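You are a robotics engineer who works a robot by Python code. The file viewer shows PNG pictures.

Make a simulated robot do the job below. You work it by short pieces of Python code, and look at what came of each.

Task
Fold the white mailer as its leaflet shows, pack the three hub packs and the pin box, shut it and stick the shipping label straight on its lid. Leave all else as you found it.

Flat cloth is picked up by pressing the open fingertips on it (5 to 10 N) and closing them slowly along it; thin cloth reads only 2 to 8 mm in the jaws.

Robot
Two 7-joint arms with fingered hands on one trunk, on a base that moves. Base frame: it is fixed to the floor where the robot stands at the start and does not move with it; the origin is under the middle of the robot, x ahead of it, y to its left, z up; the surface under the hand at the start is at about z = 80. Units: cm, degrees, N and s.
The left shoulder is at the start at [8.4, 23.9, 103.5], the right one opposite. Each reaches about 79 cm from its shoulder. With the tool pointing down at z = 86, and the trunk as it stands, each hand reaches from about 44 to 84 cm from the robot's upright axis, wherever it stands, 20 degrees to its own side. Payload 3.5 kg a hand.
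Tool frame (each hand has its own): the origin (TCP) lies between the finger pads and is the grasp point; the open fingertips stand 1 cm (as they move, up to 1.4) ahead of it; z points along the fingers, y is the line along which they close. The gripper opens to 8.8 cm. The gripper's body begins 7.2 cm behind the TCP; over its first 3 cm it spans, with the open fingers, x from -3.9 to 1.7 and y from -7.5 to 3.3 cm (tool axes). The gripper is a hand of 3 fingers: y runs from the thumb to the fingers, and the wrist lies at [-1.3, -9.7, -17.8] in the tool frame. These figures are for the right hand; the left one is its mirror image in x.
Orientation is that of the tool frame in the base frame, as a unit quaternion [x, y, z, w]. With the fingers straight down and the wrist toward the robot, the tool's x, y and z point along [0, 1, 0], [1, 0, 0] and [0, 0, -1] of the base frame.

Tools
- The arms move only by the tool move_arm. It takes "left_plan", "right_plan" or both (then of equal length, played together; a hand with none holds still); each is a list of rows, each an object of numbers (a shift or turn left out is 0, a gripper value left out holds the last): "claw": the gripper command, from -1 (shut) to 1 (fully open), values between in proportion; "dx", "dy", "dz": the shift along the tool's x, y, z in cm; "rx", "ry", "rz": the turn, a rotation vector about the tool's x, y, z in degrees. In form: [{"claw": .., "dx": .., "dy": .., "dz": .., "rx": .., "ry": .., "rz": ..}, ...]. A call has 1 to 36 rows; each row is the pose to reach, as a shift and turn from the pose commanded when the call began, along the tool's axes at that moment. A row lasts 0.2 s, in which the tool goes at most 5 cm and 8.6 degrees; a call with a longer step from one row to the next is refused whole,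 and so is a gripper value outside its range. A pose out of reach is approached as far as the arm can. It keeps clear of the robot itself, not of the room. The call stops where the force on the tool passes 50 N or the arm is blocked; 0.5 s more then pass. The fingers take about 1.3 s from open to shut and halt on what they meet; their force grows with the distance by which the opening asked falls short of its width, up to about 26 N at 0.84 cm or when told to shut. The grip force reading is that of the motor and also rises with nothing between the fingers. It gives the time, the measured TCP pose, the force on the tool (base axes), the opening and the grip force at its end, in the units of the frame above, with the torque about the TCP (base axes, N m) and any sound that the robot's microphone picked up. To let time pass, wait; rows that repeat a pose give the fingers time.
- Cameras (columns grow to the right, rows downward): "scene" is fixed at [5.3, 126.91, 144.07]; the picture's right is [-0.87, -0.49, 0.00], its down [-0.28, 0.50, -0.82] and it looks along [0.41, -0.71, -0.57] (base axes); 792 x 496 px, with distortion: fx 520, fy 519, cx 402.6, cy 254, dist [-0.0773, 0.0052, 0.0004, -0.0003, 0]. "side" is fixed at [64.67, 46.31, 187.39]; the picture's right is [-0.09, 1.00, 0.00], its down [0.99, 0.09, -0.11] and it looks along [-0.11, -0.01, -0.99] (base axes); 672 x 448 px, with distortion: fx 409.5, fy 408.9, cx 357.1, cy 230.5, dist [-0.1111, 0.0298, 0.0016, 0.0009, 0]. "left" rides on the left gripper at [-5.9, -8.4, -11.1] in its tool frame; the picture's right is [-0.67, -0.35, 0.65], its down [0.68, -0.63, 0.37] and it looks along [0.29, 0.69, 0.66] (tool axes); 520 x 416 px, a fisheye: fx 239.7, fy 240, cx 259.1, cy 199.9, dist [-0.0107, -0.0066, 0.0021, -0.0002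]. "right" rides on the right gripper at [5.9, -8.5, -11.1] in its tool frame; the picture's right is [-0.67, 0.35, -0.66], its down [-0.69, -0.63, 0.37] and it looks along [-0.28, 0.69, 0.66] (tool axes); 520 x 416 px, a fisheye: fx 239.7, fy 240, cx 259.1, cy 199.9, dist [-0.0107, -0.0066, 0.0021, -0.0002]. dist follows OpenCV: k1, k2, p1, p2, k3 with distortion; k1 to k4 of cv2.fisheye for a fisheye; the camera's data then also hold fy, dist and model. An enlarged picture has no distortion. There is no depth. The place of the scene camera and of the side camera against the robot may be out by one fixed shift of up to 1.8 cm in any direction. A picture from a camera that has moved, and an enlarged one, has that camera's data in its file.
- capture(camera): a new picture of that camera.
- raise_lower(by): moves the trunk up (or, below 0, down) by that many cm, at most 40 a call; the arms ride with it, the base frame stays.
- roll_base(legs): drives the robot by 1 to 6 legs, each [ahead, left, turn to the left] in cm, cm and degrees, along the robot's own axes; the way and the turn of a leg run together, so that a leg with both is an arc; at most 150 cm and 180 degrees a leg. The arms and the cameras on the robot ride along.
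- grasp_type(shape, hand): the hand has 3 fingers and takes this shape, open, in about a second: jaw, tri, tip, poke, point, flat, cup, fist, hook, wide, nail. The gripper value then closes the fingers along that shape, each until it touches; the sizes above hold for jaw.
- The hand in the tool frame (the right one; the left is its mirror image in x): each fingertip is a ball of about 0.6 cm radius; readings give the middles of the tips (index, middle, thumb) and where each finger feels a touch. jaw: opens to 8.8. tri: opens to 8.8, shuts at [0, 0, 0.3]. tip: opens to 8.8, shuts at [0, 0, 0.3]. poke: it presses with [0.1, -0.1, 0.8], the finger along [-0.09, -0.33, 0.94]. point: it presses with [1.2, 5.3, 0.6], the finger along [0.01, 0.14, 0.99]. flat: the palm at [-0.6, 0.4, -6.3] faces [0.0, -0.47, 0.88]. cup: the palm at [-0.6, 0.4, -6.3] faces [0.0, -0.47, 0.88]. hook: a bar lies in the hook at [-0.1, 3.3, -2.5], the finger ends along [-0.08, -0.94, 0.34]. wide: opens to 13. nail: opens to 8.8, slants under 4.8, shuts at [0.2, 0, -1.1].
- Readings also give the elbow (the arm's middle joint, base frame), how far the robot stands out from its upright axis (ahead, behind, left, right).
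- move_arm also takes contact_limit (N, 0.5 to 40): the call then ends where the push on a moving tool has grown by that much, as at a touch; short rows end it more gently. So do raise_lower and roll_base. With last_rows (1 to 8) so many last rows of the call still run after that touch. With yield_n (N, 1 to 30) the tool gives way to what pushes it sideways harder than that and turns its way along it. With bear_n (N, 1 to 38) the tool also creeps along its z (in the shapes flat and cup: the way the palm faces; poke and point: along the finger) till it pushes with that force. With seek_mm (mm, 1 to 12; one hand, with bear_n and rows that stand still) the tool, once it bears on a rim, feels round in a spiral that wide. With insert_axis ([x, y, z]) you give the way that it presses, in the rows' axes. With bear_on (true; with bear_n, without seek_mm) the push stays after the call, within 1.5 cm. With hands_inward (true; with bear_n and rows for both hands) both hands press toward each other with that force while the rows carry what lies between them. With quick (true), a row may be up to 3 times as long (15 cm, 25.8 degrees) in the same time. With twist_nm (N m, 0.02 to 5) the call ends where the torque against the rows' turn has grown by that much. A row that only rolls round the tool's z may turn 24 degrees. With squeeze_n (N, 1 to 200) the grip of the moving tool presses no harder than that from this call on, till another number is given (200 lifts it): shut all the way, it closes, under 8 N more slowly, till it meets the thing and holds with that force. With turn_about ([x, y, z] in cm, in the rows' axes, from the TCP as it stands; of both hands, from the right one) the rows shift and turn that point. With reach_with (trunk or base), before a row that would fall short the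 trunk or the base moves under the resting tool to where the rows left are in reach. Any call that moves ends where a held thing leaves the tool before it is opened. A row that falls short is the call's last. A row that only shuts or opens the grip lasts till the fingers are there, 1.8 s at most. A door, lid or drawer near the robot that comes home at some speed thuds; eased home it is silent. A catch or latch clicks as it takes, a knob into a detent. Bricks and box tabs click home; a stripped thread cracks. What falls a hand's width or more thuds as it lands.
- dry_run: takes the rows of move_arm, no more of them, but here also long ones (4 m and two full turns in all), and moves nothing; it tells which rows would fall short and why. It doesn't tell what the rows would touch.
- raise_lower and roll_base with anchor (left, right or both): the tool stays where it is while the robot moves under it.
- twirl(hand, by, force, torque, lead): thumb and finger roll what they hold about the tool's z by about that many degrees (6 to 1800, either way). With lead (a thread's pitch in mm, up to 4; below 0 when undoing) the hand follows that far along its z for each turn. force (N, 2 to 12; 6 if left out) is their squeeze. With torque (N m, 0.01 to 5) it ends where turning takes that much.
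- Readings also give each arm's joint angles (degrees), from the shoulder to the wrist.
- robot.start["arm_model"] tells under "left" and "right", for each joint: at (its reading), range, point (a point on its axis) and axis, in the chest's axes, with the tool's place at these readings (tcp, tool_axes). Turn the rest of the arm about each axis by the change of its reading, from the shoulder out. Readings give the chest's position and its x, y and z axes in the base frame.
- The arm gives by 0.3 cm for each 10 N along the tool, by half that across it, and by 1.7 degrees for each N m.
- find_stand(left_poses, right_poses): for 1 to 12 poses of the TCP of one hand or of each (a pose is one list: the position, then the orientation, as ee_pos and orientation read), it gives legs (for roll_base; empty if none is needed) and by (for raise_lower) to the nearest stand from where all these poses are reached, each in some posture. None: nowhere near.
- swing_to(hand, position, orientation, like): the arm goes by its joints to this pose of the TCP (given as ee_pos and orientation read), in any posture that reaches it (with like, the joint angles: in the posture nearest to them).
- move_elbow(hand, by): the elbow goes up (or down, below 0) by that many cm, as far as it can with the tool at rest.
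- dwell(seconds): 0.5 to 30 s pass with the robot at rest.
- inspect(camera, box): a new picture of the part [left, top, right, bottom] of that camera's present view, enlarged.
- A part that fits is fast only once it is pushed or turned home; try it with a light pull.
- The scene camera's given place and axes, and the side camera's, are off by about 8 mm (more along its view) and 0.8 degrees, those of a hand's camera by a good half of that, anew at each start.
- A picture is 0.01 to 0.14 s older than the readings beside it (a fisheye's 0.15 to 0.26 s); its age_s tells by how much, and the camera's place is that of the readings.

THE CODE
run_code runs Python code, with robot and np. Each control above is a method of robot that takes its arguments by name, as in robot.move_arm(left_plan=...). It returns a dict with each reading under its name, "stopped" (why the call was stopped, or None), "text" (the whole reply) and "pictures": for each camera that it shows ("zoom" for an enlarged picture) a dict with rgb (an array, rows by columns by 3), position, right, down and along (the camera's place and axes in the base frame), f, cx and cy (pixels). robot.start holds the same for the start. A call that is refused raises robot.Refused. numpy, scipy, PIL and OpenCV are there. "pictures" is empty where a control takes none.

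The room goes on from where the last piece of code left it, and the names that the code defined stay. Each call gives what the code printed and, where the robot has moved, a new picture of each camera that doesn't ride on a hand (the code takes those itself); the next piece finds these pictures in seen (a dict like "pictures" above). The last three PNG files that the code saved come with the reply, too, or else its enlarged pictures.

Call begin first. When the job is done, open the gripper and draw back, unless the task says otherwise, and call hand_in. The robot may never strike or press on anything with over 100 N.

Request:
begin()

```text
The code runs in /workdir/runs/start0.
clock: 0.0
left_ee_pos: [35.64, 43.18, 96.74]
left_orientation: [0.707, 0.707, 0.0, 0.0]
left_wrist_force: [-0.8, -0.4, 1.1]
left_moment: [-0.02, 0.01, 0.01]
left_width: 8.77
left_finger_force: 0.1
left_shape: jaw
left_fingertips: [[-0.51, 4.9, 0.17], [0.89, 5.01, 0.29], [0.01, -4.95, 0.06]]
left_joint angles: [-33.6, 76.1, 76.3, 132.2, 119.9, -95.3, 52.9]
left_elbow: [1.19, 53.2, 102.78]
right_ee_pos: [34.1, 3.27, 99.66]
right_orientation: [0.707, 0.707, -0.001, 0.0]
right_wrist_force: [-0.8, -0.4, 0.1]
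right_moment: [0.0, 0.0, -0.01]
right_width: 8.77
right_finger_force: 0.0
right_shape: jaw
right_fingertips: [[0.45, 4.85, 0.2], [-0.89, 5.03, 0.34], [0.01, -5.09, 0.07]]
right_joint angles: [140.0, 37.4, -74.2, 129.4, -126.1, 115.3, -95.6]
right_elbow: [35.67, -23.38, 124.01]
trunk travel left (down, up): [-12.5, 33.0]
robot x, y, heading: [-0.33, -0.25, 0.1]
stands out: [43.9, 23.8, 59.9, 30.4]
chest position: [5.77, 0.25, 103.91]
chest axes: [[0.9588, -0.0005, -0.2841], [0.0, 1.0, -0.0017], [0.2841, 0.0017, 0.9588]]
at 0 s; pictures: scene, side
```

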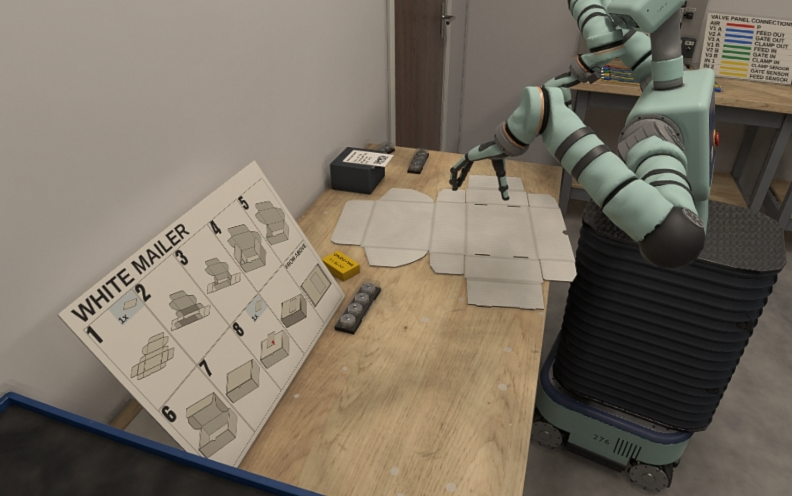

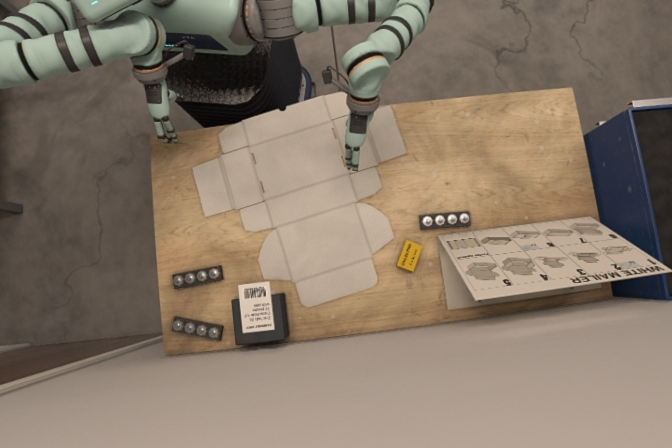

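```python
from PIL import Image
import json
print(robot.start.keys())
print(robot.start['arm_model'])
def save(p,name): Image.fromarray(p['rgb']).save(name)
r=robot.inspect(camera='scene',box=[50,150,360,480]); print(r['text']); p=r['pictures']['zoom']; print({k:(v if k!='rgb' else v.shape) for k,v in p.items()}); save(p,'a.png')
r=robot.inspect(camera='side',box=[160,70,440,330]); save(r['pictures']['zoom'],'b.png')
```

```text
dict_keys(['stopped', 'text', 'clock', 'left_ee_pos', 'left_orientation', 'left_wrist_force', 'left_moment', 'left_width', 'left_finger_force', 'left_shape', 'left_fingertips', 'left_joint angles', 'left_elbow', 'right_ee_pos', 'right_orientation', 'right_wrist_force', 'right_moment', 'right_width', 'right_finger_force', 'right_shape', 'right_fingertips', 'right_joint angles', 'right_elbow', 'trunk travel left (down, up)', 'robot x, y, heading', 'stands out', 'chest position', 'chest axes', 'pictures', 'arm_model'])
{'left': {'at': [-33.6, 76.11, 76.29, 132.22, 119.88, -95.33, 52.9], 'range': [[-66.0, 170.0], [-23.0, 147.0], [-147.0, 147.0], [2.0, 144.0], [-164.0, 164.0], [-164.0, 164.0], [-172.0, 172.0]], 'point': [[3.67, 17.12, 0.09], [2.57, 23.76, 0.41], [-0.01, 32.3, -1.01], [-4.14, 53.13, -2.33], [2.72, 52.06, 4.29], [15.89, 44.21, 16.23], [20.32, 44.22, 12.97]], 'axis': [[0.0013, -0.9548, -0.2971], [0.8343, 0.1648, -0.5261], [0.2857, -0.9454, 0.1569], [0.6988, 0.0935, -0.7092], [-0.6777, 0.404, -0.6144], [-0.8124, -0.5214, -0.2609], [-0.8051, -0.0016, 0.5932]], 'slides': [False, False, False, False, False, False, False], 'tcp': [30.26, 42.98, 1.96], 'tool_axes': [[0.0002, 1.0, 0.0029], [0.9582, -0.001, 0.286], [0.286, 0.0028, -0.9582]]}, 'right': {'at': [139.95, 37.4, -74.23, 129.4, -126.1, 115.35, -95.63], 'range': [[-66.0, 170.0], [-23.0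, 147.0], [-147.0, 147.0], [2.0, 144.0], [-164.0, 164.0], [-164.0, 164.0], [-172.0, 172.0]], 'point': [[3.69, -17.48, 0.03], [4.97, -23.18, 3.38], [10.4, -24.26, 10.52], [23.1, -23.91, 27.59], [20.99, -14.67, 26.05], [13.64, 1.66, 18.48], [18.07, 1.67, 15.22]], 'axis': [[-0.0004, -0.9558, 0.2939], [0.7673, -0.1888, -0.6129], [0.6017, -0.1188, 0.7899], [-0.7987, -0.0833, 0.5959], [-0.3781, 0.84, -0.3893], [-0.1091, 0.0875, -0.9902], [0.8048, 0.0028, -0.5935]], 'slides': [False, False, False, False, False, False, False], 'tcp': [28.0, 2.98, 4.21], 'tool_axes': [[-0.0015, 1.0, 0.0027], [0.9584, 0.0007, 0.2855], [0.2855, 0.003, -0.9584]]}}
1.43 times; it has an f, cx and cy of its own
{'position': array([  5.3 , 126.91, 144.07]), 'right': array([-0.869 , -0.4948,  0.    ]), 'down': array([-0.2825,  0.4962, -0.8209]), 'along': array([ 0.4062, -0.7134, -0.571 ]), 'f': 745.6, 'cx': 628.1, 'cy': 155.7, 'age_s': 0.079, 'rgb': (498, 792, 3)}
at 0 s; pictures: a.png, b.png
```

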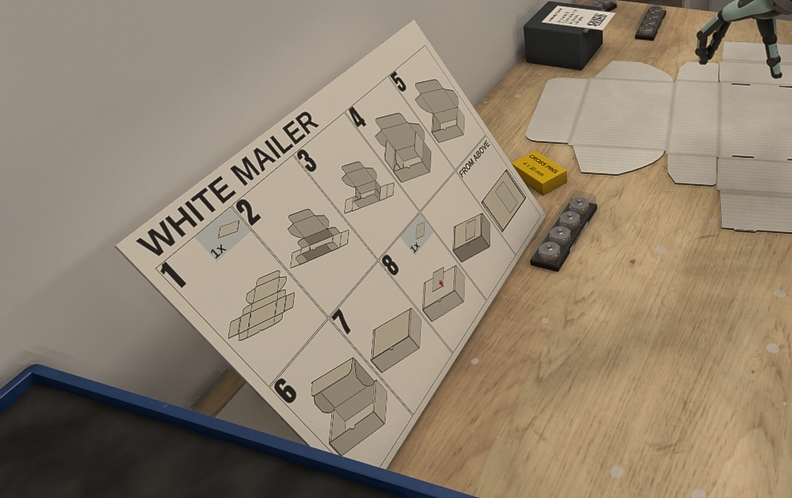

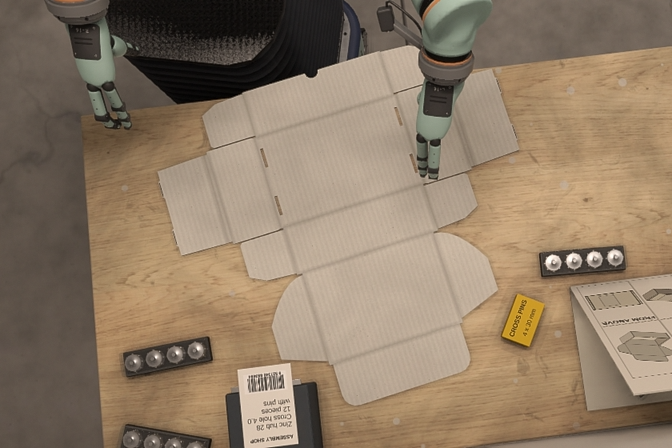

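```python
for n,b in zip('abc',([120,275,230,385],[190,190,300,300],[150,360,270,465])):
    r=robot.inspect(camera='scene',box=b); save(r['pictures']['zoom'],n+'.png'); print(r['text'])
```

```text
4.38 times; it has an f, cx and cy of its own
4.46 times; it has an f, cx and cy of its own
4.48 times; it has an f, cx and cy of its own
at 0 s; pictures: a.png, b.png, c.png
```

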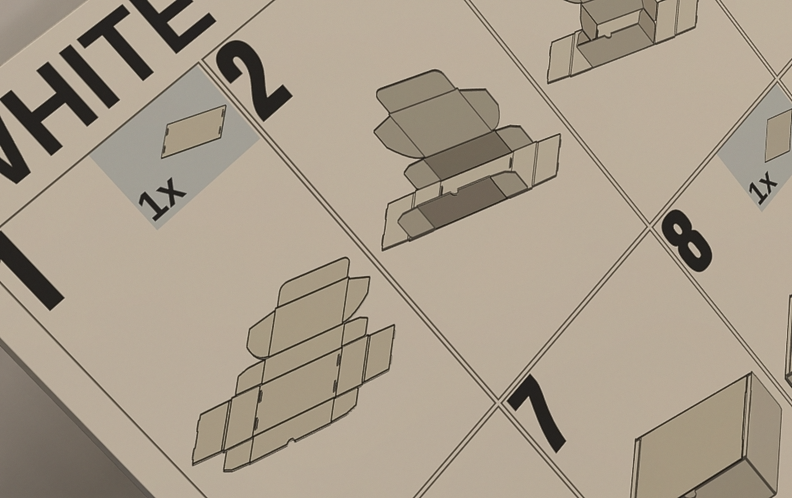

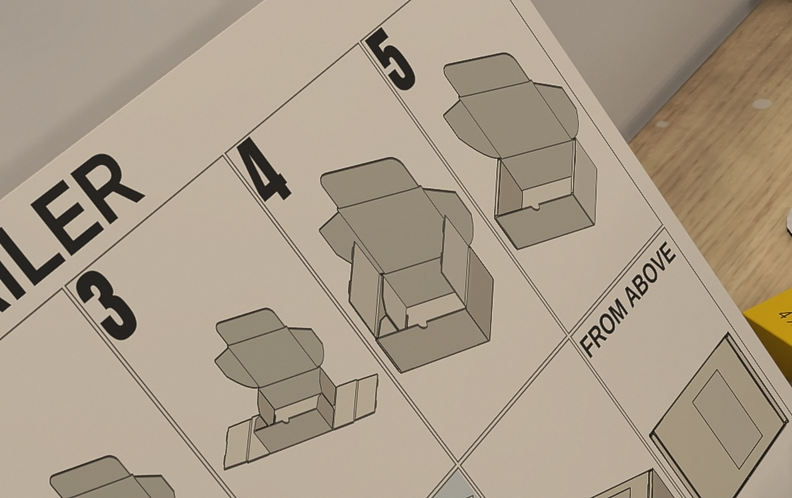

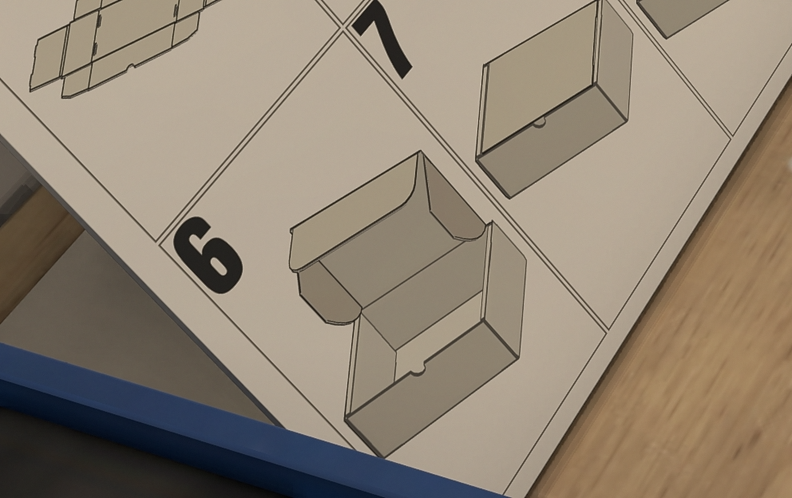

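```python
for n,c,b in zip('abc',('scene','scene','side'),([235,285,320,375],[270,235,350,330],[160,250,310,360])):
    r=robot.inspect(camera=c,box=b); save(r['pictures']['zoom'],n+'.png'); print(r['text'])
```

```text
5.44 times; it has an f, cx and cy of its own
5.20 times; it has an f, cx and cy of its own
3.90 times; it has an f, cx and cy of its own
at 0 s; pictures: a.png, b.png, c.png
```

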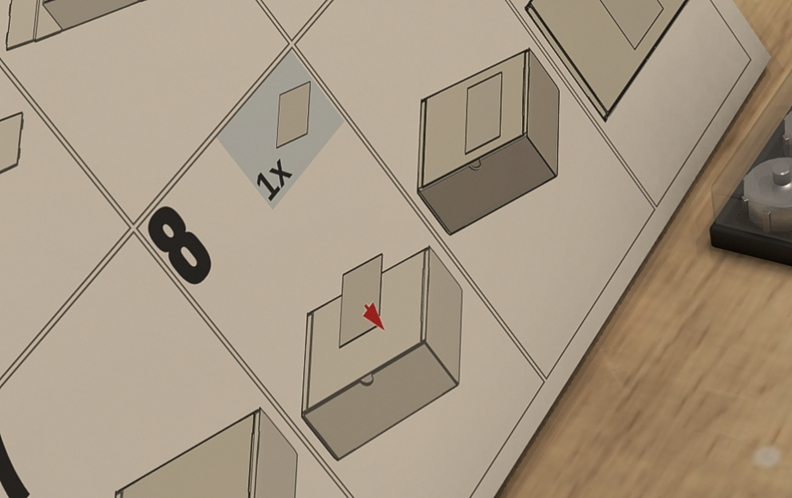

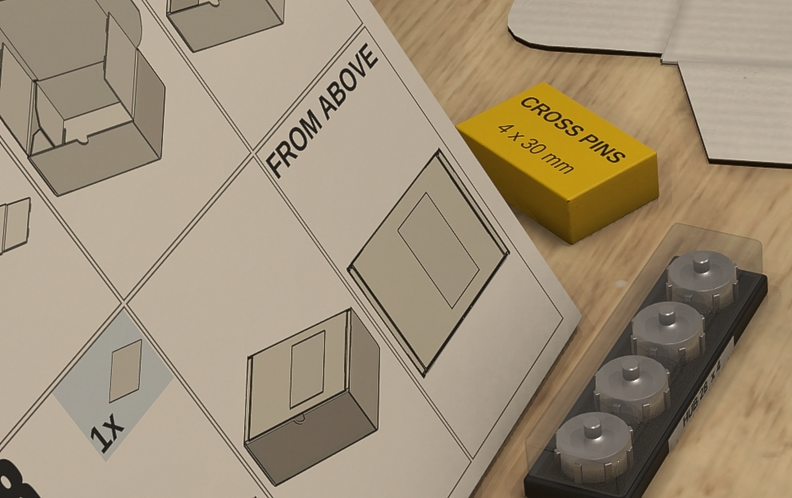

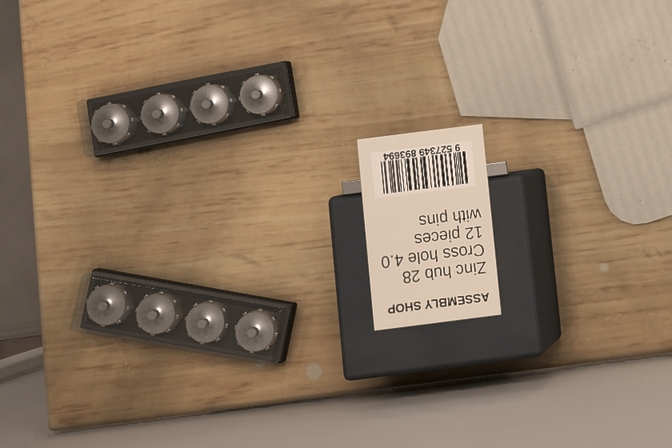

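```python
import cv2
from scipy.spatial.transform import Rotation as Rot
np.set_printoptions(precision=2,suppress=True,linewidth=150)
for c in ('left','right','side','scene'):
    r=robot.capture(camera=c); p=r['pictures'][c]; print(c,{k:(v if k!='rgb' else v.shape) for k,v in p.items()})
    if c in('left','right'): save(p,c+'.png')
    globals()['P0_'+c]=p
```

```text
left {'position': array([ 27.27,  37.51, 107.62]), 'right': array([-0.35, -0.67, -0.65]), 'down': array([-0.63,  0.69, -0.37]), 'along': array([ 0.69,  0.28, -0.66]), 'f': 239.7, 'cx': 259.1, 'cy': 199.9, 'fy': 240.0, 'dist': array([-0.01, -0.01,  0.  , -0.  ]), 'model': 'fisheye', 'age_s': 0.232, 'rgb': (416, 520, 3)}
right {'position': array([ 25.7 ,   9.27, 110.91]), 'right': array([ 0.35, -0.67,  0.65]), 'down': array([-0.63, -0.69, -0.36]), 'along': array([ 0.69, -0.28, -0.66]), 'f': 239.7, 'cx': 259.1, 'cy': 199.9, 'fy': 240.0, 'dist': array([-0.01, -0.01,  0.  , -0.  ]), 'model': 'fisheye', 'age_s': 0.207, 'rgb': (416, 520, 3)}
side {'position': array([ 64.67,  46.31, 187.39]), 'right': array([-0.09,  1.  ,  0.  ]), 'down': array([ 0.99,  0.09, -0.11]), 'along': array([-0.11, -0.01, -0.99]), 'f': 409.5, 'cx': 357.1, 'cy': 230.5, 'fy': 408.9, 'dist': array([-0.11,  0.03,  0.  ,  0.  ,  0.  ]), 'model': 'radial', 'age_s': 0.112, 'rgb': (448, 672, 3)}
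scene {'position': array([  5.3 , 126.91, 144.07]), 'right': array([-0.87, -0.49,  0.  ]), 'down': array([-0.28,  0.5 , -0.82]), 'along': array([ 0.41, -0.71, -0.57]), 'f': 520.0, 'cx': 402.6, 'cy': 254.0, 'fy': 519.0, 'dist': array([-0.08,  0.01,  0.  , -0.  ,  0.  ]), 'model': 'radial', 'age_s': 0.079, 'rgb': (496, 792, 3)}
at 0 s; pictures: left.png, right.png
```

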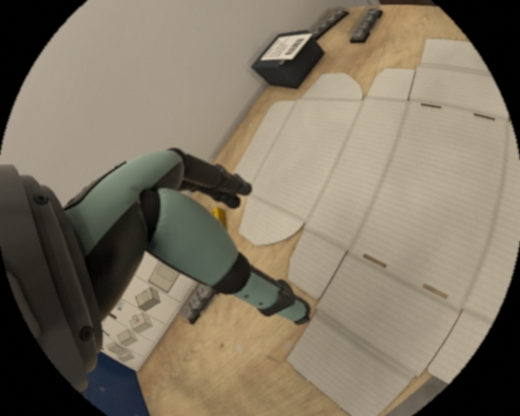

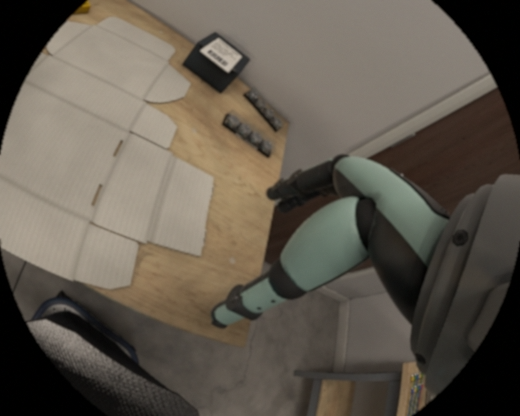

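```python
from PIL import ImageDraw
def proj(p,X):
    X=np.asarray(X,float); d=X-p['position']
    x=d@p['right']; y=d@p['down']; z=d@p['along']
    fy=p.get('fy',p['f']); m=p.get('model')
    if m=='fisheye':
        r=np.hypot(x,y); th=np.arctan2(r,z); k=p['dist']
        td=th*(1+k[0]*th**2+k[1]*th**4+k[2]*th**6+k[3]*th**8)
        s=td/np.maximum(r,1e-9); u=x*s; v=y*s
    else:
        z=np.where(z>1e-3,z,1e-3)
        u=x/z; v=y/z
        if m=='radial':
            k1,k2,p1,p2,k3=p['dist']; r2=u*u+v*v; s=1+k1*r2+k2*r2**2+k3*r2**3
            u,v=u*s+2*p1*u*v+p2*(r2+2*u*u), v*s+p1*(r2+2*v*v)+2*p2*u*v
    return np.stack([p['f']*u+p['cx'],fy*v+p['cy']],-1)
def ray(p,uv):
    fy=p.get('fy',p['f']); m=p.get('model')
    K=np.array([[p['f'],0,p['cx']],[0,fy,p['cy']],[0,0,1.]])
    a=np.array(uv,float).reshape(1,1,2)
    if m=='fisheye':
        u=(uv[0]-p['cx'])/p['f']; v=(uv[1]-p['cy'])/fy; td=np.hypot(u,v); th=td; k=p['dist']
        for _ in range(20): th=td/(1+k[0]*th**2+k[1]*th**4+k[2]*th**6+k[3]*th**8)
        s=np.sin(th)/max(td,1e-9); d=u*s*p['right']+v*s*p['down']+np.cos(th)*p['along']; return d/np.linalg.norm(d)
    elif m=='radial': n=cv2.undistortPoints(a,K,np.array(p['dist'],float))[0,0]
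    else: n=[(uv[0]-p['cx'])/p['f'],(uv[1]-p['cy'])/fy]
    d=n[0]*p['right']+n[1]*p['down']+p['along']; return d/np.linalg.norm(d)
def onz(p,uv,z=80.):
    d=ray(p,uv); return p['position']+d*(z-p['position'][2])/d[2]
def tri(obs):
    A=np.zeros((3,3)); b=np.zeros(3)
    for p,uv in obs:
        d=ray(p,uv); M=np.eye(3)-np.outer(d,d); A+=M; b+=M@p['position']
    X=np.linalg.solve(A,b)
    return X,[float(np.linalg.norm(np.cross(X-p['position'],ray(p,uv)))) for p,uv in obs]
def ortho(p,xr,yr,z=80.,s=10,grid=5,name=None):
    # picture: up = +x, left = +y
    xs=np.arange(xr[1],xr[0],-1/s); ys=np.arange(yr[1],yr[0],-1/s)
    Y,X=np.meshgrid(ys,xs); uv=proj(p,np.stack([X,Y,np.full_like(X,z)],-1)).astype(np.float32)
    im=cv2.remap(p['rgb'],uv[...,0],uv[...,1],cv2.INTER_CUBIC)
    I=Image.fromarray(im); D=ImageDraw.Draw(I,'RGBA')
    if grid:
        for x in np.arange(np.ceil(xr[0]/grid)*grid,xr[1],grid):
            D.line([(0,(xr[1]-x)*s),(I.width,(xr[1]-x)*s)],fill=(0,0,255,50)); D.text((2,(xr[1]-x)*s),'%g'%x,fill=(255,0,0))
        for y in np.arange(np.ceil(yr[0]/grid)*grid,yr[1],grid):
            D.line([((yr[1]-y)*s,0),((yr[1]-y)*s,I.height)],fill=(0,0,255,50)); D.text(((yr[1]-y)*s,2),'%g'%y,fill=(255,0,0))
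    if name: I.save(name)
    return I
ortho(P0_side,(15,90),(-15,80),name='a.png'); ortho(P0_left,(15,90),(-15,80),name='b.png'); ortho(P0_right,(15,90),(-15,80),name='c.png')
```

```text
at 0 s; pictures: a.png, b.png, c.png
```

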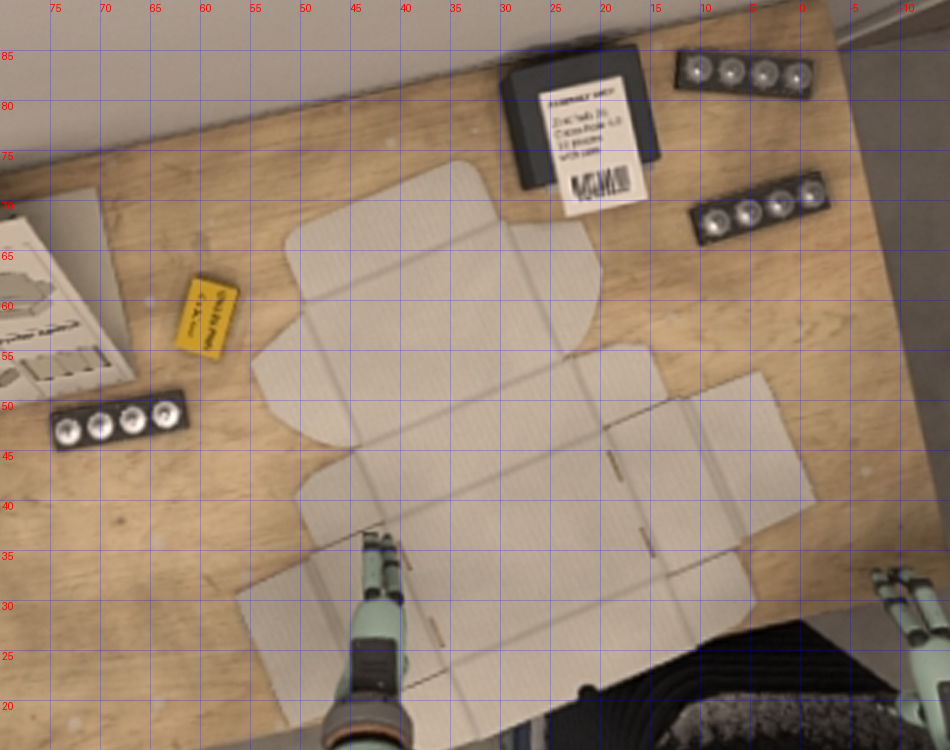

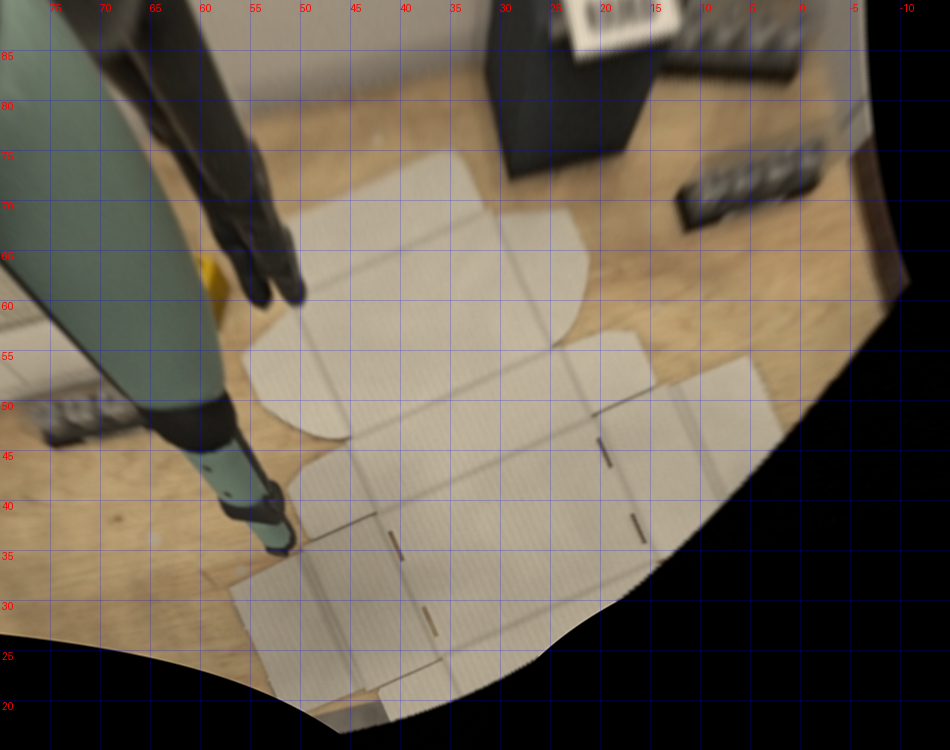

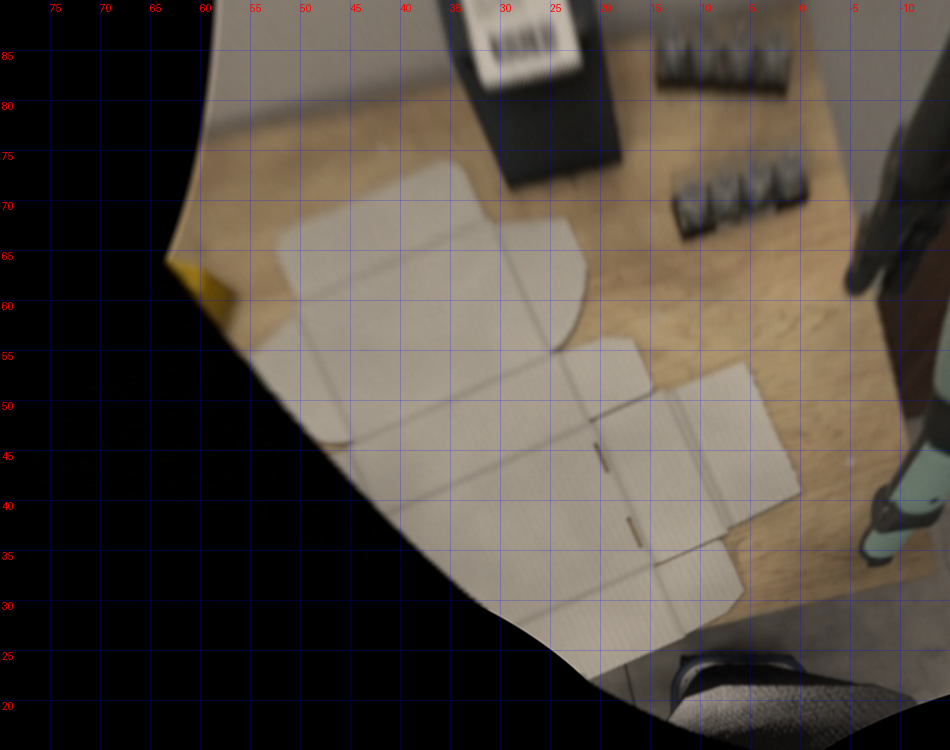

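```python
import time
for n,c,b in zip('abc',('scene','scene','side'),([450,230,590,320],[320,180,470,280],[185,135,285,225])):
    r=robot.inspect(camera=c,box=b); save(r['pictures']['zoom'],n+'.png'); print(r['text'])
```

```text
5.46 times; it has an f, cx and cy of its own
4.96 times; it has an f, cx and cy of its own
4.82 times; it has an f, cx and cy of its own
at 0 s; pictures: a.png, b.png, c.png
```

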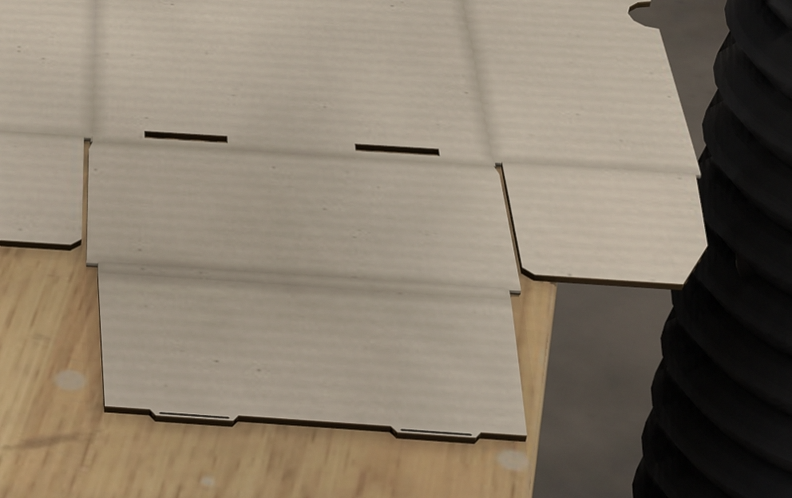

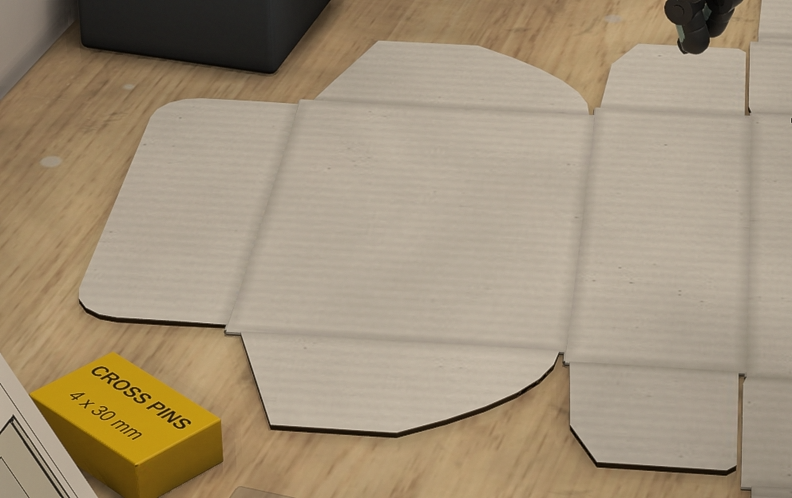

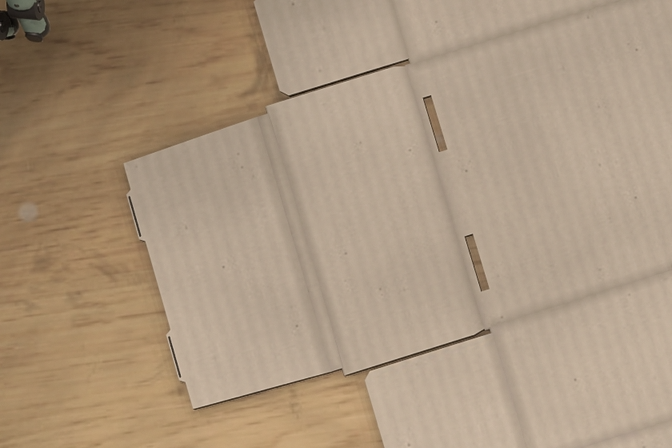

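```python
lib=r'''
import numpy as np, cv2, time
from PIL import Image, ImageDraw
from scipy.spatial.transform import Rotation as Rot, Slerp
from scipy.optimize import least_squares
AM=robot.start['arm_model']
def unit(v): v=np.asarray(v,float); return v/np.linalg.norm(v)
def rotm(ax,deg): return Rot.from_rotvec(unit(ax)*np.radians(deg)).as_matrix()
def _rod(a,t):
    K=np.array([[0,-a[2],a[1]],[a[2],0,-a[0]],[-a[1],a[0],0]]); return np.eye(3)+np.sin(t)*K+(1-np.cos(t))*K@K
_AM={h:dict(at=np.array(AM[h]['at']),pt=np.array(AM[h]['point']),ax=np.array([unit(a) for a in AM[h]['axis']]),tcp=np.array(AM[h]['tcp']),R=Rot.from_matrix(np.array(AM[h]['tool_axes']).T).as_matrix(),rng=np.array(AM[h]['range'])) for h in ('left','right')}
def fk(h,q,cp,cR,full=False):
    m=_AM[h]; R=cR.copy(); t=np.array(cp,float); pts=[]; axs=[]
    for i in range(7):
        pts.append(R@m['pt'][i]+t); axs.append(R@m['ax'][i])
        Ri=_rod(m['ax'][i],np.radians(q[i]-m['at'][i])); t=t+R@(m['pt'][i]-Ri@m['pt'][i]); R=R@Ri
    if full: return R@m['tcp']+t,R@m['R'],np.array(pts),np.array(axs)
    return R@m['tcp']+t,R@m['R']
def ik(h,p,R,q0,cp,cR,margin=3,it=80):
    m=_AM[h]; q=np.array(q0,float); lo=m['rng'][:,0]+margin; hi=m['rng'][:,1]-margin; q=np.clip(q,lo,hi)
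    for k in range(it):
        pp,RR,pts,axs=fk(h,q,cp,cR,True)
        e=np.r_[p-pp,20*Rot.from_matrix(R@RR.T).as_rotvec()]
        if np.linalg.norm(e)<0.02: break
        J=np.vstack([np.cross(axs,pp-pts).T,20*axs.T]); w=np.ones(7)
        for _ in range(3):
            Jw=J*w; dq=np.degrees(Jw.T@np.linalg.solve(Jw@Jw.T+1.0*np.eye(6),e))*w
            bad=((q<=lo)&(dq<0))|((q>=hi)&(dq>0))
            if not bad.any(): break
            w[bad]=0
        dq*=min(1,15/max(np.abs(dq).max(),1e-9)); q=np.clip(q+dq,lo,hi)
    return q,np.linalg.norm(e)
S={'r':robot.start}
def upd(r):
    if 'left_ee_pos' in r: S['r']=r
    return r
def chest(r=None):
    r=r or S['r']; return np.array(r['chest position'],float),Rot.from_matrix(np.array(r['chest axes']).T).as_matrix()
def pose(h,r=None):
    r=r or S['r']; return np.array(r[h+'_ee_pos'],float),Rot.from_quat(r[h+'_orientation']).as_matrix()
def joints(h): return np.array(S['r'][h+'_joint angles'])
def tips(h,r=None):
    r=r or S['r']; p,R=pose(h,r); return p+np.array(r[h+'_fingertips'])@R.T
'''
open('lib1.py','w').write(lib); exec(lib)
for h in('left','right'):
    p,R,pts,axs=fk(h,joints(h),*chest(),True); print(h,p,pose(h)[0]); print(R,'\n',pts,'\n',axs)
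    print('in tool', (pts-p)@R, axs@R)
print(robot.start['left_ee_pos'],robot.start['left_orientation'])
print([m for m in dir(robot) if not m.startswith('_')])
```

```text
left [35.34 43.22 97.13] [35.64 43.18 96.74]
[[ 0.  1.  0.]
 [ 1. -0.  0.]
 [ 0.  0. -1.]] 
 [[  9.31  17.37 102.92]
 [  8.35  24.01 103.53]
 [  5.47  32.55 102.89]
 [  1.13  53.38 102.76]
 [  9.59  52.32 107.16]
 [ 25.61  44.49 114.88]
 [ 28.94  44.49 110.5 ]] 
 [[-0.08 -0.96 -0.28]
 [ 0.65  0.16 -0.74]
 [ 0.32 -0.95  0.07]
 [ 0.47  0.09 -0.88]
 [-0.82  0.4  -0.4 ]
 [-0.85 -0.52 -0.02]
 [-0.6   0.    0.8 ]]
in tool [[-25.87 -26.    -5.86]
 [-19.23 -26.96  -6.47]
 [-10.69 -29.85  -5.83]
 [ 10.14 -34.2   -5.71]
 [  9.09 -25.73 -10.09]
 [  1.27  -9.69 -17.78]
 [  1.27  -6.38 -13.39]] [[-0.96 -0.08  0.28]
 [ 0.16  0.65  0.74]
 [-0.94  0.32 -0.07]
 [ 0.09  0.47  0.88]
 [ 0.4  -0.83  0.4 ]
 [-0.52 -0.85  0.02]
 [-0.   -0.6  -0.8 ]]
right [ 33.8    3.25 100.02] [34.1   3.27 99.66]
[[-0.  1.  0.]
 [ 1.  0.  0.]
 [ 0.  0. -1.]] 
 [[  9.32 -17.23 102.92]
 [ 11.49 -22.93 105.78]
 [ 18.73 -24.   111.09]
 [ 35.74 -23.62 123.86]
 [ 33.27 -14.38 122.97]
 [ 24.07   1.94 117.78]
 [ 27.4    1.95 113.39]] 
 [[ 0.08 -0.96  0.28]
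 [ 0.56 -0.19 -0.8 ]
 [ 0.8  -0.12  0.59]
 [-0.6  -0.08  0.8 ]
 [-0.47  0.84 -0.27]
 [-0.39  0.09 -0.92]
 [ 0.6   0.   -0.8 ]]
in tool [[-20.44 -24.51  -3.01]
 [-26.13 -22.34  -5.88]
 [-27.2  -15.1  -11.17]
 [-26.82   1.95 -23.9 ]
 [-17.58  -0.5  -23.  ]
 [ -1.26  -9.69 -17.78]
 [ -1.27  -6.37 -13.39]] [[-0.95  0.08 -0.29]
 [-0.19  0.56  0.81]
 [-0.12  0.8  -0.59]
 [-0.08 -0.6  -0.8 ]
 [ 0.84 -0.47  0.27]
 [ 0.08 -0.39  0.92]
 [-0.    0.6   0.8 ]]
[35.64, 43.18, 96.74] [0.707, 0.707, 0.0, 0.0]
['Refused', 'start']
at 0 s; pictures: none, as the robot has not moved
```

```python
lib=r'''
CMD={}
def brief(r,hs=('left','right')):
    s='t=%.0f stop=%s'%(r.get('clock',0),r['stopped'])
    for h in hs:
        if h+'_ee_pos' in r: s+='\n  %s p=%s F=%s w=%.2f g=%.1f'%(h[0],np.round(W2B(r[h+'_ee_pos']),2),np.round(BR.T@np.array(r[h+'_wrist_force']),1),r[h+'_width'],r[h+'_finger_force'])
    known=('clock','left_','right_','trunk travel','robot x','stands out','chest ')
    ex=[l for l in r['text'].split('\n') if l.strip() and (not l.startswith(known) or 'touch' in l)]
    if ex: s+='\n  | '+' | '.join(ex)
    print(s)
def W2B(p): return (np.asarray(p,float)-BO)@BR
def B2W(p): return np.asarray(p,float)@BR.T+BO
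def setB(x,y,z,deg):
    global BO,BR,BDEG
    BO=np.array([x,y,z],float); BR=rotm([0,0,1],deg); BDEG=deg
def cap(c):
    return robot.capture(camera=c)['pictures'][c]
def zoom(c,box): return robot.inspect(camera=c,box=[int(round(b)) for b in box])['pictures']['zoom']
'''
open('lib2.py','w').write(lib); exec(lib)
setB(35.3,27.7,80,23.3)
r=upd(robot.roll_base(legs=[[-12.2,7.3,0],[0,0,23.2]])); print(r['text']); brief(r)
```

```text
clock: 2.7
left_ee_pos: [2.82, 61.15, 96.75]
left_orientation: [0.546, 0.838, -0.001, 0.001]
left_wrist_force: [0.5, -0.2, 0.5]
left_moment: [0.02, -0.03, -0.01]
left_width: 8.77
left_finger_force: 0.1
left_shape: jaw
left_fingertips: [[-0.51, 4.9, 0.17], [0.89, 5.01, 0.29], [0.01, -4.95, 0.06]]
left_joint angles: [-33.6, 76.2, 76.3, 132.2, 119.9, -95.3, 53.0]
left_elbow: [-32.76, 56.89, 102.65]
right_ee_pos: [17.66, 24.06, 99.66]
right_orientation: [0.545, 0.839, -0.001, -0.001]
right_wrist_force: [-0.4, 0.4, 0.1]
right_moment: [0.03, -0.02, 0.01]
right_width: 8.78
right_finger_force: 0.0
right_shape: jaw
right_fingertips: [[0.45, 4.85, 0.2], [-0.89, 5.03, 0.34], [0.01, -5.09, 0.07]]
right_joint angles: [139.9, 37.5, -74.2, 129.4, -126.0, 115.3, -95.7]
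right_elbow: [30.02, 0.16, 123.8]
trunk travel left (down, up): [-12.5, 33.0]
robot x, y, heading: [-12.53, 7.12, 23.7]
stands out: [43.9, 26.1, 59.9, 30.5]
chest position: [-7.03, 9.81, 103.85]
chest axes: [[0.8765, 0.3883, -0.2845], [-0.4054, 0.9141, -0.0012], [0.2596, 0.1164, 0.9587]]
t=3 stop=None
  l p=[-16.6   43.57  16.75] F=[ 0.4 -0.4  0.5] w=8.77 g=0.1
  r p=[-17.64   3.63  19.66] F=[-0.2  0.5  0.1] w=8.78 g=0.0
at 3 s; pictures: scene, side
```

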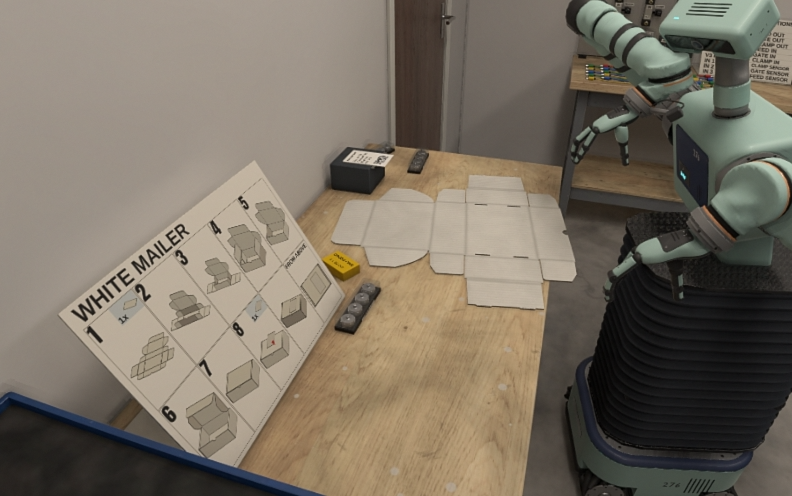

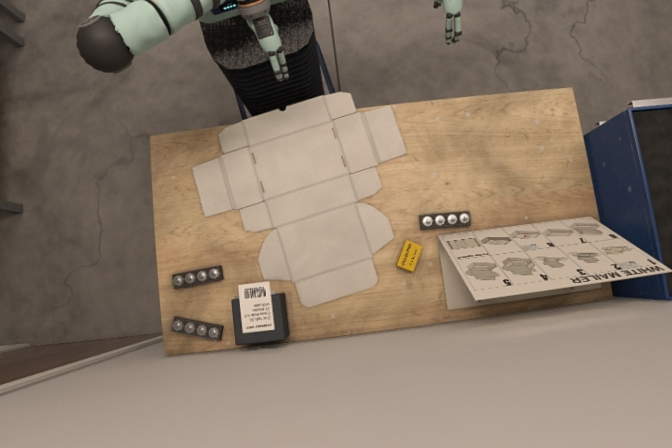

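```python
import pickle
REF={'side':cap('side'),'scene':cap('scene')}
REFZ=[]
for b in ([140,80,290,220],[270,80,420,220],[140,220,290,360],[270,210,420,350],[400,70,600,240],[380,190,520,300]): REFZ.append(('side',zoom('side',b)))
for b in ([320,135,470,230],[440,150,590,245],[320,210,470,340],[440,225,590,320],[330,320,560,490]): REFZ.append(('scene',zoom('scene',b)))
pickle.dump((REF,REFZ),open('ref.pkl','wb'))
lib=r'''
def ori(z,y):
    """tool axes in the B frame from finger direction z and closing direction y"""
    z=unit(z); y=np.asarray(y,float); y=unit(y-z*(y@z)); return np.stack([np.cross(y,z),y,z],1)
DOWN=ori([0,0,-1],[1,0,0])
def Rx(d): return rotm([1,0,0],d)
def Ry(d): return rotm([0,1,0],d)
def Rz(d): return rotm([0,0,1],d)
def bpose(h,r=None):
    p,R=pose(h,r); return W2B(p),BR.T@R
def btips(h): return W2B(tips(h))
def bforce(h,r=None): return BR.T@np.array((r or S['r'])[h+'_wrist_force'])
def _start(h,track):
    p,R=pose(h)
    if track and h in CMD and CMD[h] is not None and np.linalg.norm(CMD[h][0]-p)<1.5: return CMD[h]
    return p,R
def _dense(starts,ways,step,rstep):
    hs=list(ways); n=max(len(w) for w in ways.values()); out={h:[] for h in hs}; cur=dict(starts)
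    for i in range(n):
        tg={}; k=1
        for h in hs:
            w=ways[h][min(i,len(ways[h])-1)]
            p=cur[h][0] if w[0] is None else B2W(w[0]); R=cur[h][1] if len(w)<2 or w[1] is None else BR@w[1]
            c=w[2] if len(w)>2 else None
            rv=Rot.from_matrix(cur[h][1].T@R).as_rotvec(); tg[h]=(p,R,c,rv)
            k=max(k,int(np.ceil(np.linalg.norm(p-cur[h][0])/step-1e-6)),int(np.ceil(np.degrees(np.linalg.norm(rv))/rstep-1e-6)))
        for h in hs:
            p,R,c,rv=tg[h]
            for j in range(1,k+1): out[h].append((cur[h][0]+(p-cur[h][0])*j/k,cur[h][1]@Rot.from_rotvec(rv*j/k).as_matrix(),c))
            cur[h]=(p,R)
    return out
def _rows(st,seq):
    rows=[]
    for p,R,c in seq:
        d=st[1].T@(p-st[0]); rv=np.degrees(Rot.from_matrix(st[1].T@R).as_rotvec())
        row=dict(dx=float(d[0]),dy=float(d[1]),dz=float(d[2]),rx=float(rv[0]),ry=float(rv[1]),rz=float(rv[2]))
        if c is not None: row['claw']=float(c)
        rows.append(row)
    return rows
def mv(L=None,R=None,step=3.5,rstep=7,track=False,quiet=False,dry=False,**kw):
    ways={h:(w if isinstance(w,list) else [w]) for h,w in(('left',L),('right',R)) if w is not None}
    st={h:_start(h,track) for h in ways}; seq=_dense(st,ways,step,rstep); n=len(next(iter(seq.values())))
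    if dry:
        idx=np.unique(np.linspace(0,n-1,min(n,36)).round().astype(int))
        r=robot.dry_run(**{h+'_plan':_rows(st[h],[seq[h][i] for i in idx]) for h in ways}); print(r['text']); return r
    for i in range(0,n,36):
        r=upd(robot.move_arm(**{h+'_plan':_rows(st[h],seq[h][i:i+36]) for h in ways},**kw))
        for h in ways:
            st[h]=seq[h][min(i+35,n-1)][:2]; CMD[h]=st[h] if not r['stopped'] and 'bear_n' not in kw else None
        if r['stopped'] or any(np.linalg.norm(st[h][0]-pose(h)[0])>1.5 for h in ways): break
    if not quiet or r['stopped']: brief(r,list(ways))
    return r
def m1(h,w,**kw): return mv(**{h[0].upper():w},**kw)
def claw(h,c,n=1,**kw):
    r=upd(robot.move_arm(**{h+'_plan':[{'claw':float(c)}]*n},**kw)); return r
def cw(w): return float(np.clip(w/8.8*2-1,-1,1))
def shape(h,s):
    r=upd(robot.grasp_type(shape=s,hand=h)); return r
def swing(h,p,R,like=None):
    kw={} if like is None else {'like':[float(x) for x in like]}
    r=upd(robot.swing_to(hand=h,position=[float(x) for x in B2W(p)],orientation=[float(x) for x in Rot.from_matrix(BR@R).as_quat()],**kw)); CMD[h]=None; brief(r,[h]); return r
def jr():
    for h in('left','right'): print(h,joints(h),'elbow',W2B(S['r'][h+'_elbow']))
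'''
open('lib3.py','w').write(lib); exec(lib)
r=upd(robot.raise_lower(by=12)); print(r['text'])
```

```text
clock: 4.7
left_ee_pos: [2.85, 61.37, 108.69]
left_orientation: [0.547, 0.837, -0.001, 0.002]
left_wrist_force: [-0.2, -0.1, -0.3]
left_moment: [-0.02, -0.02, -0.01]
left_width: 8.77
left_finger_force: 0.1
left_shape: jaw
left_fingertips: [[-0.51, 4.9, 0.17], [0.89, 5.01, 0.29], [0.01, -4.95, 0.06]]
left_joint angles: [-35.8, 86.3, 60.6, 126.0, 111.7, -85.0, 51.1]
left_elbow: [-34.08, 56.48, 118.35]
right_ee_pos: [17.69, 24.2, 111.68]
right_orientation: [0.546, 0.838, -0.005, 0.001]
right_wrist_force: [0.3, -0.8, -0.2]
right_moment: [-0.02, 0.03, -0.02]
right_width: 8.78
right_finger_force: 0.1
right_shape: jaw
right_fingertips: [[0.45, 4.85, 0.2], [-0.89, 5.03, 0.34], [0.01, -5.09, 0.07]]
right_joint angles: [137.9, 38.6, -89.3, 124.6, -117.3, 93.2, -92.5]
right_elbow: [23.72, -3.74, 140.34]
trunk travel left (down, up): [-24.5, 21.0]
robot x, y, heading: [-12.53, 7.12, 23.7]
stands out: [42.1, 26.2, 60.7, 31.2]
chest position: [-11.62, 7.82, 116.67]
chest axes: [[0.9079, 0.4013, -0.1211], [-0.4045, 0.9145, -0.0019], [0.11, 0.0507, 0.9926]]
at 5 s; pictures: scene, side, 029_zoom.png, 030_zoom.png, 031_zoom.png
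```

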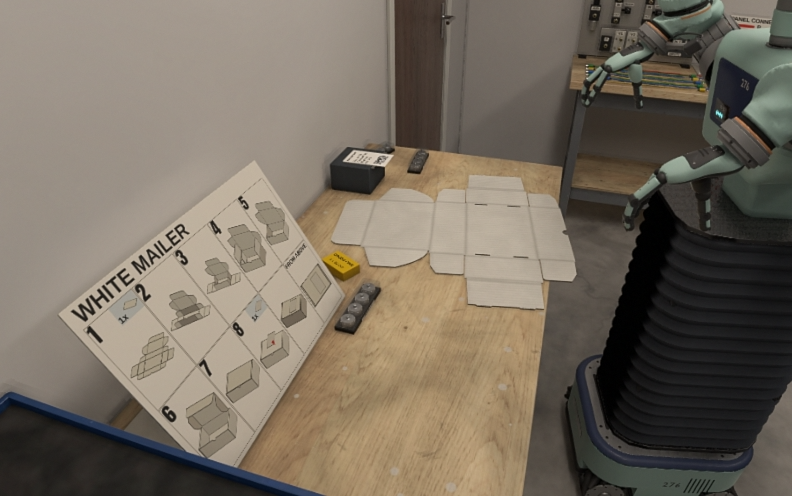

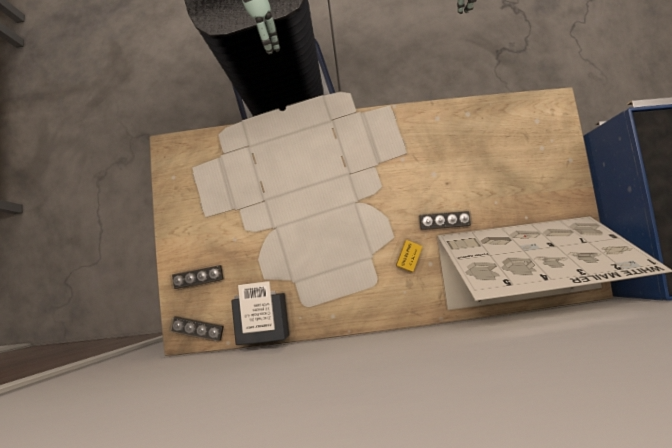

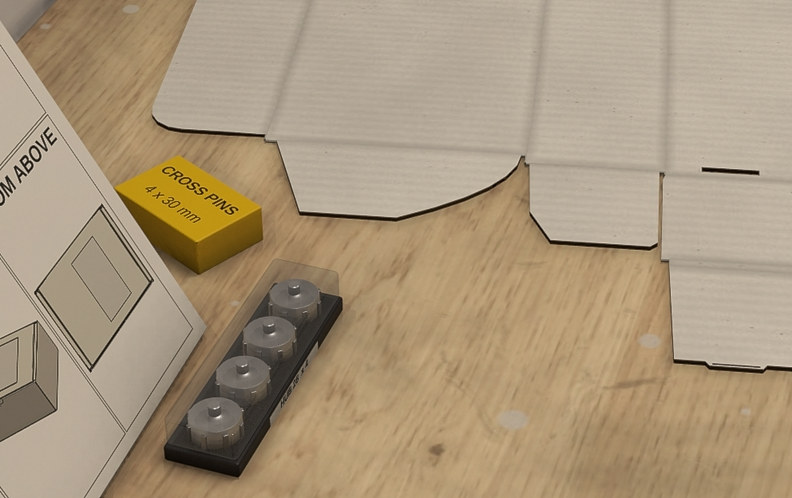

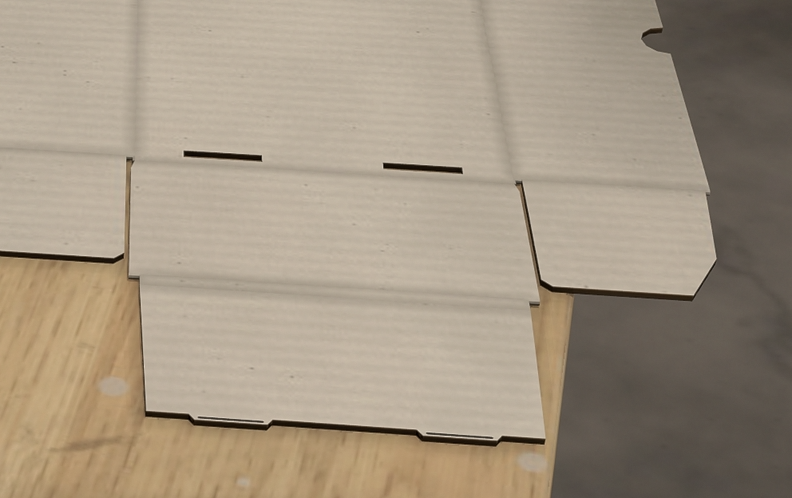

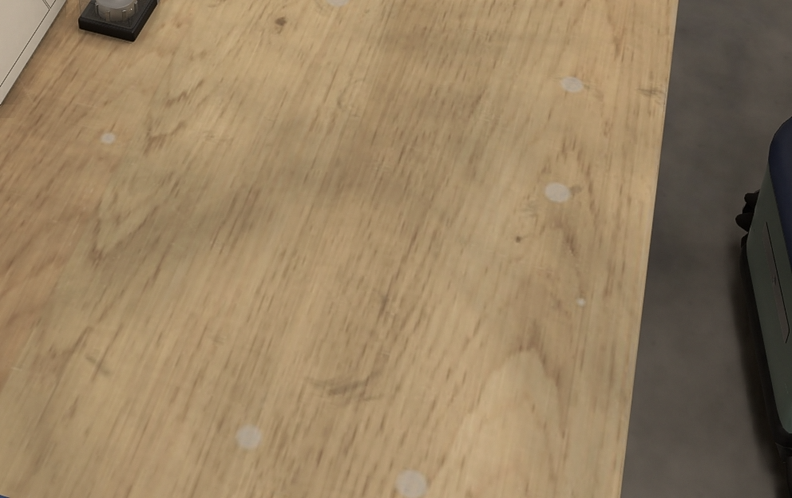

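```python
def sols(h,p,R,n=60,seed=0,show=True):
    rng=np.random.default_rng(seed); m=_AM[h]; cp,cR=chest(); out=[]
    for k in range(n):
        q0=rng.uniform(m['rng'][:,0],m['rng'][:,1]); q,e=ik(h,B2W(p),BR@R,q0,cp,cR)
        if e<0.1:
            pts=fk(h,q,cp,cR,True)[2]; mg=np.minimum(q-m['rng'][:,0],m['rng'][:,1]-q).min()
            out.append((mg,q,W2B(pts[3])))
    out.sort(key=lambda t:-t[0]); res=[]
    for o in out:
        if all(np.abs(o[1]-r[1]).max()>30 for r in res): res.append(o)
    if show:
        for mg,q,el in res: print('  %.0f'%mg,q.round(0),'elbow',el.round(0))
    return res
for h,s in(('left',1),('right',-1)):
    print(h); sols(h,[0,14*s,12],DOWN)
jr()
```

```text
left
  33 [  39.   17.  -18.  111.   54. -125.   75.] elbow [-28.  30.  13.]
  32 [ 105.   54. -111.  112.   67.  -63.  117.] elbow [-19.  37.  45.]
  32 [ 77.  56. -76. 112.  69. -86. 106.] elbow [-21.  41.  35.]
  21 [ 35.  -2.  -4. 110. 129. 126. 147.] elbow [-31.  21.  11.]
  17 [ 119.   47. -130.  112. -143.   49.  -80.] elbow [-19.  33.  51.]
  11 [  35.  -12.    3.  110.   27. -123.   43.] elbow [-32.  16.  11.]
  3 [  76.   55.  -75.  112. -161.   86. -124.] elbow [-21.  41.  34.]
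  3 [ 129.   37. -144.  111.   55.  -36.  139.] elbow [-20.  27.  54.]
right
  32 [  36.   13.  -13.  112.   51. -127.   71.] elbow [-29. -28.  12.]
  31 [ 108.   55. -116.  113.   65.  -60.  120.] elbow [-19. -36.  47.]
  30 [ 77.  58. -76. 114.  69. -85. 107.] elbow [-21. -41.  35.]
  21 [ 34.  -2.  -3. 112. 128. 126. 146.] elbow [-30. -21.  11.]
  17 [ 119.   49. -130.  113. -144.   50.  -79.] elbow [-19. -33.  51.]
  9 [  35.  -14.    6.  112.   25. -122.   40.] elbow [-32. -15.  11.]
  4 [  76.   58.  -76.  114. -160.   86. -123.] elbow [-21. -41.  35.]
left [-35.8  86.3  60.6 126.  111.7 -85.   51.1] elbow [-52.34  53.88  38.35]
right [ 137.9   38.6  -89.3  124.6 -117.3   93.2  -92.5] elbow [-23.07 -24.3   60.34]
at 5 s; pictures: none, as the robot has not moved
```

```python
Q0=[77,56,-76,112,69,-86,106]
swing('left',[-4,20,28],DOWN,like=Q0)
swing('right',[-4,-20,28],DOWN,like=Q0)
jr()
```

```text
t=9 stop=None
  l p=[-3.96 19.88 27.97] F=[1.  0.5 1.2] w=8.77 g=0.0
t=13 stop=None
  r p=[ -4.06 -20.03  28.06] F=[ 0.4  0.8 -0.3] w=8.76 g=0.2
left [ 88.   75.4 -64.5 124.6  96.8 -94.4 100.2] elbow [-26.71  46.9   44.62]
right [ 89.1  78.1 -66.5 125.7  96.8 -92.7  99.9] elbow [-27.   -46.83  45.25]
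at 13 s; pictures: scene, side
```

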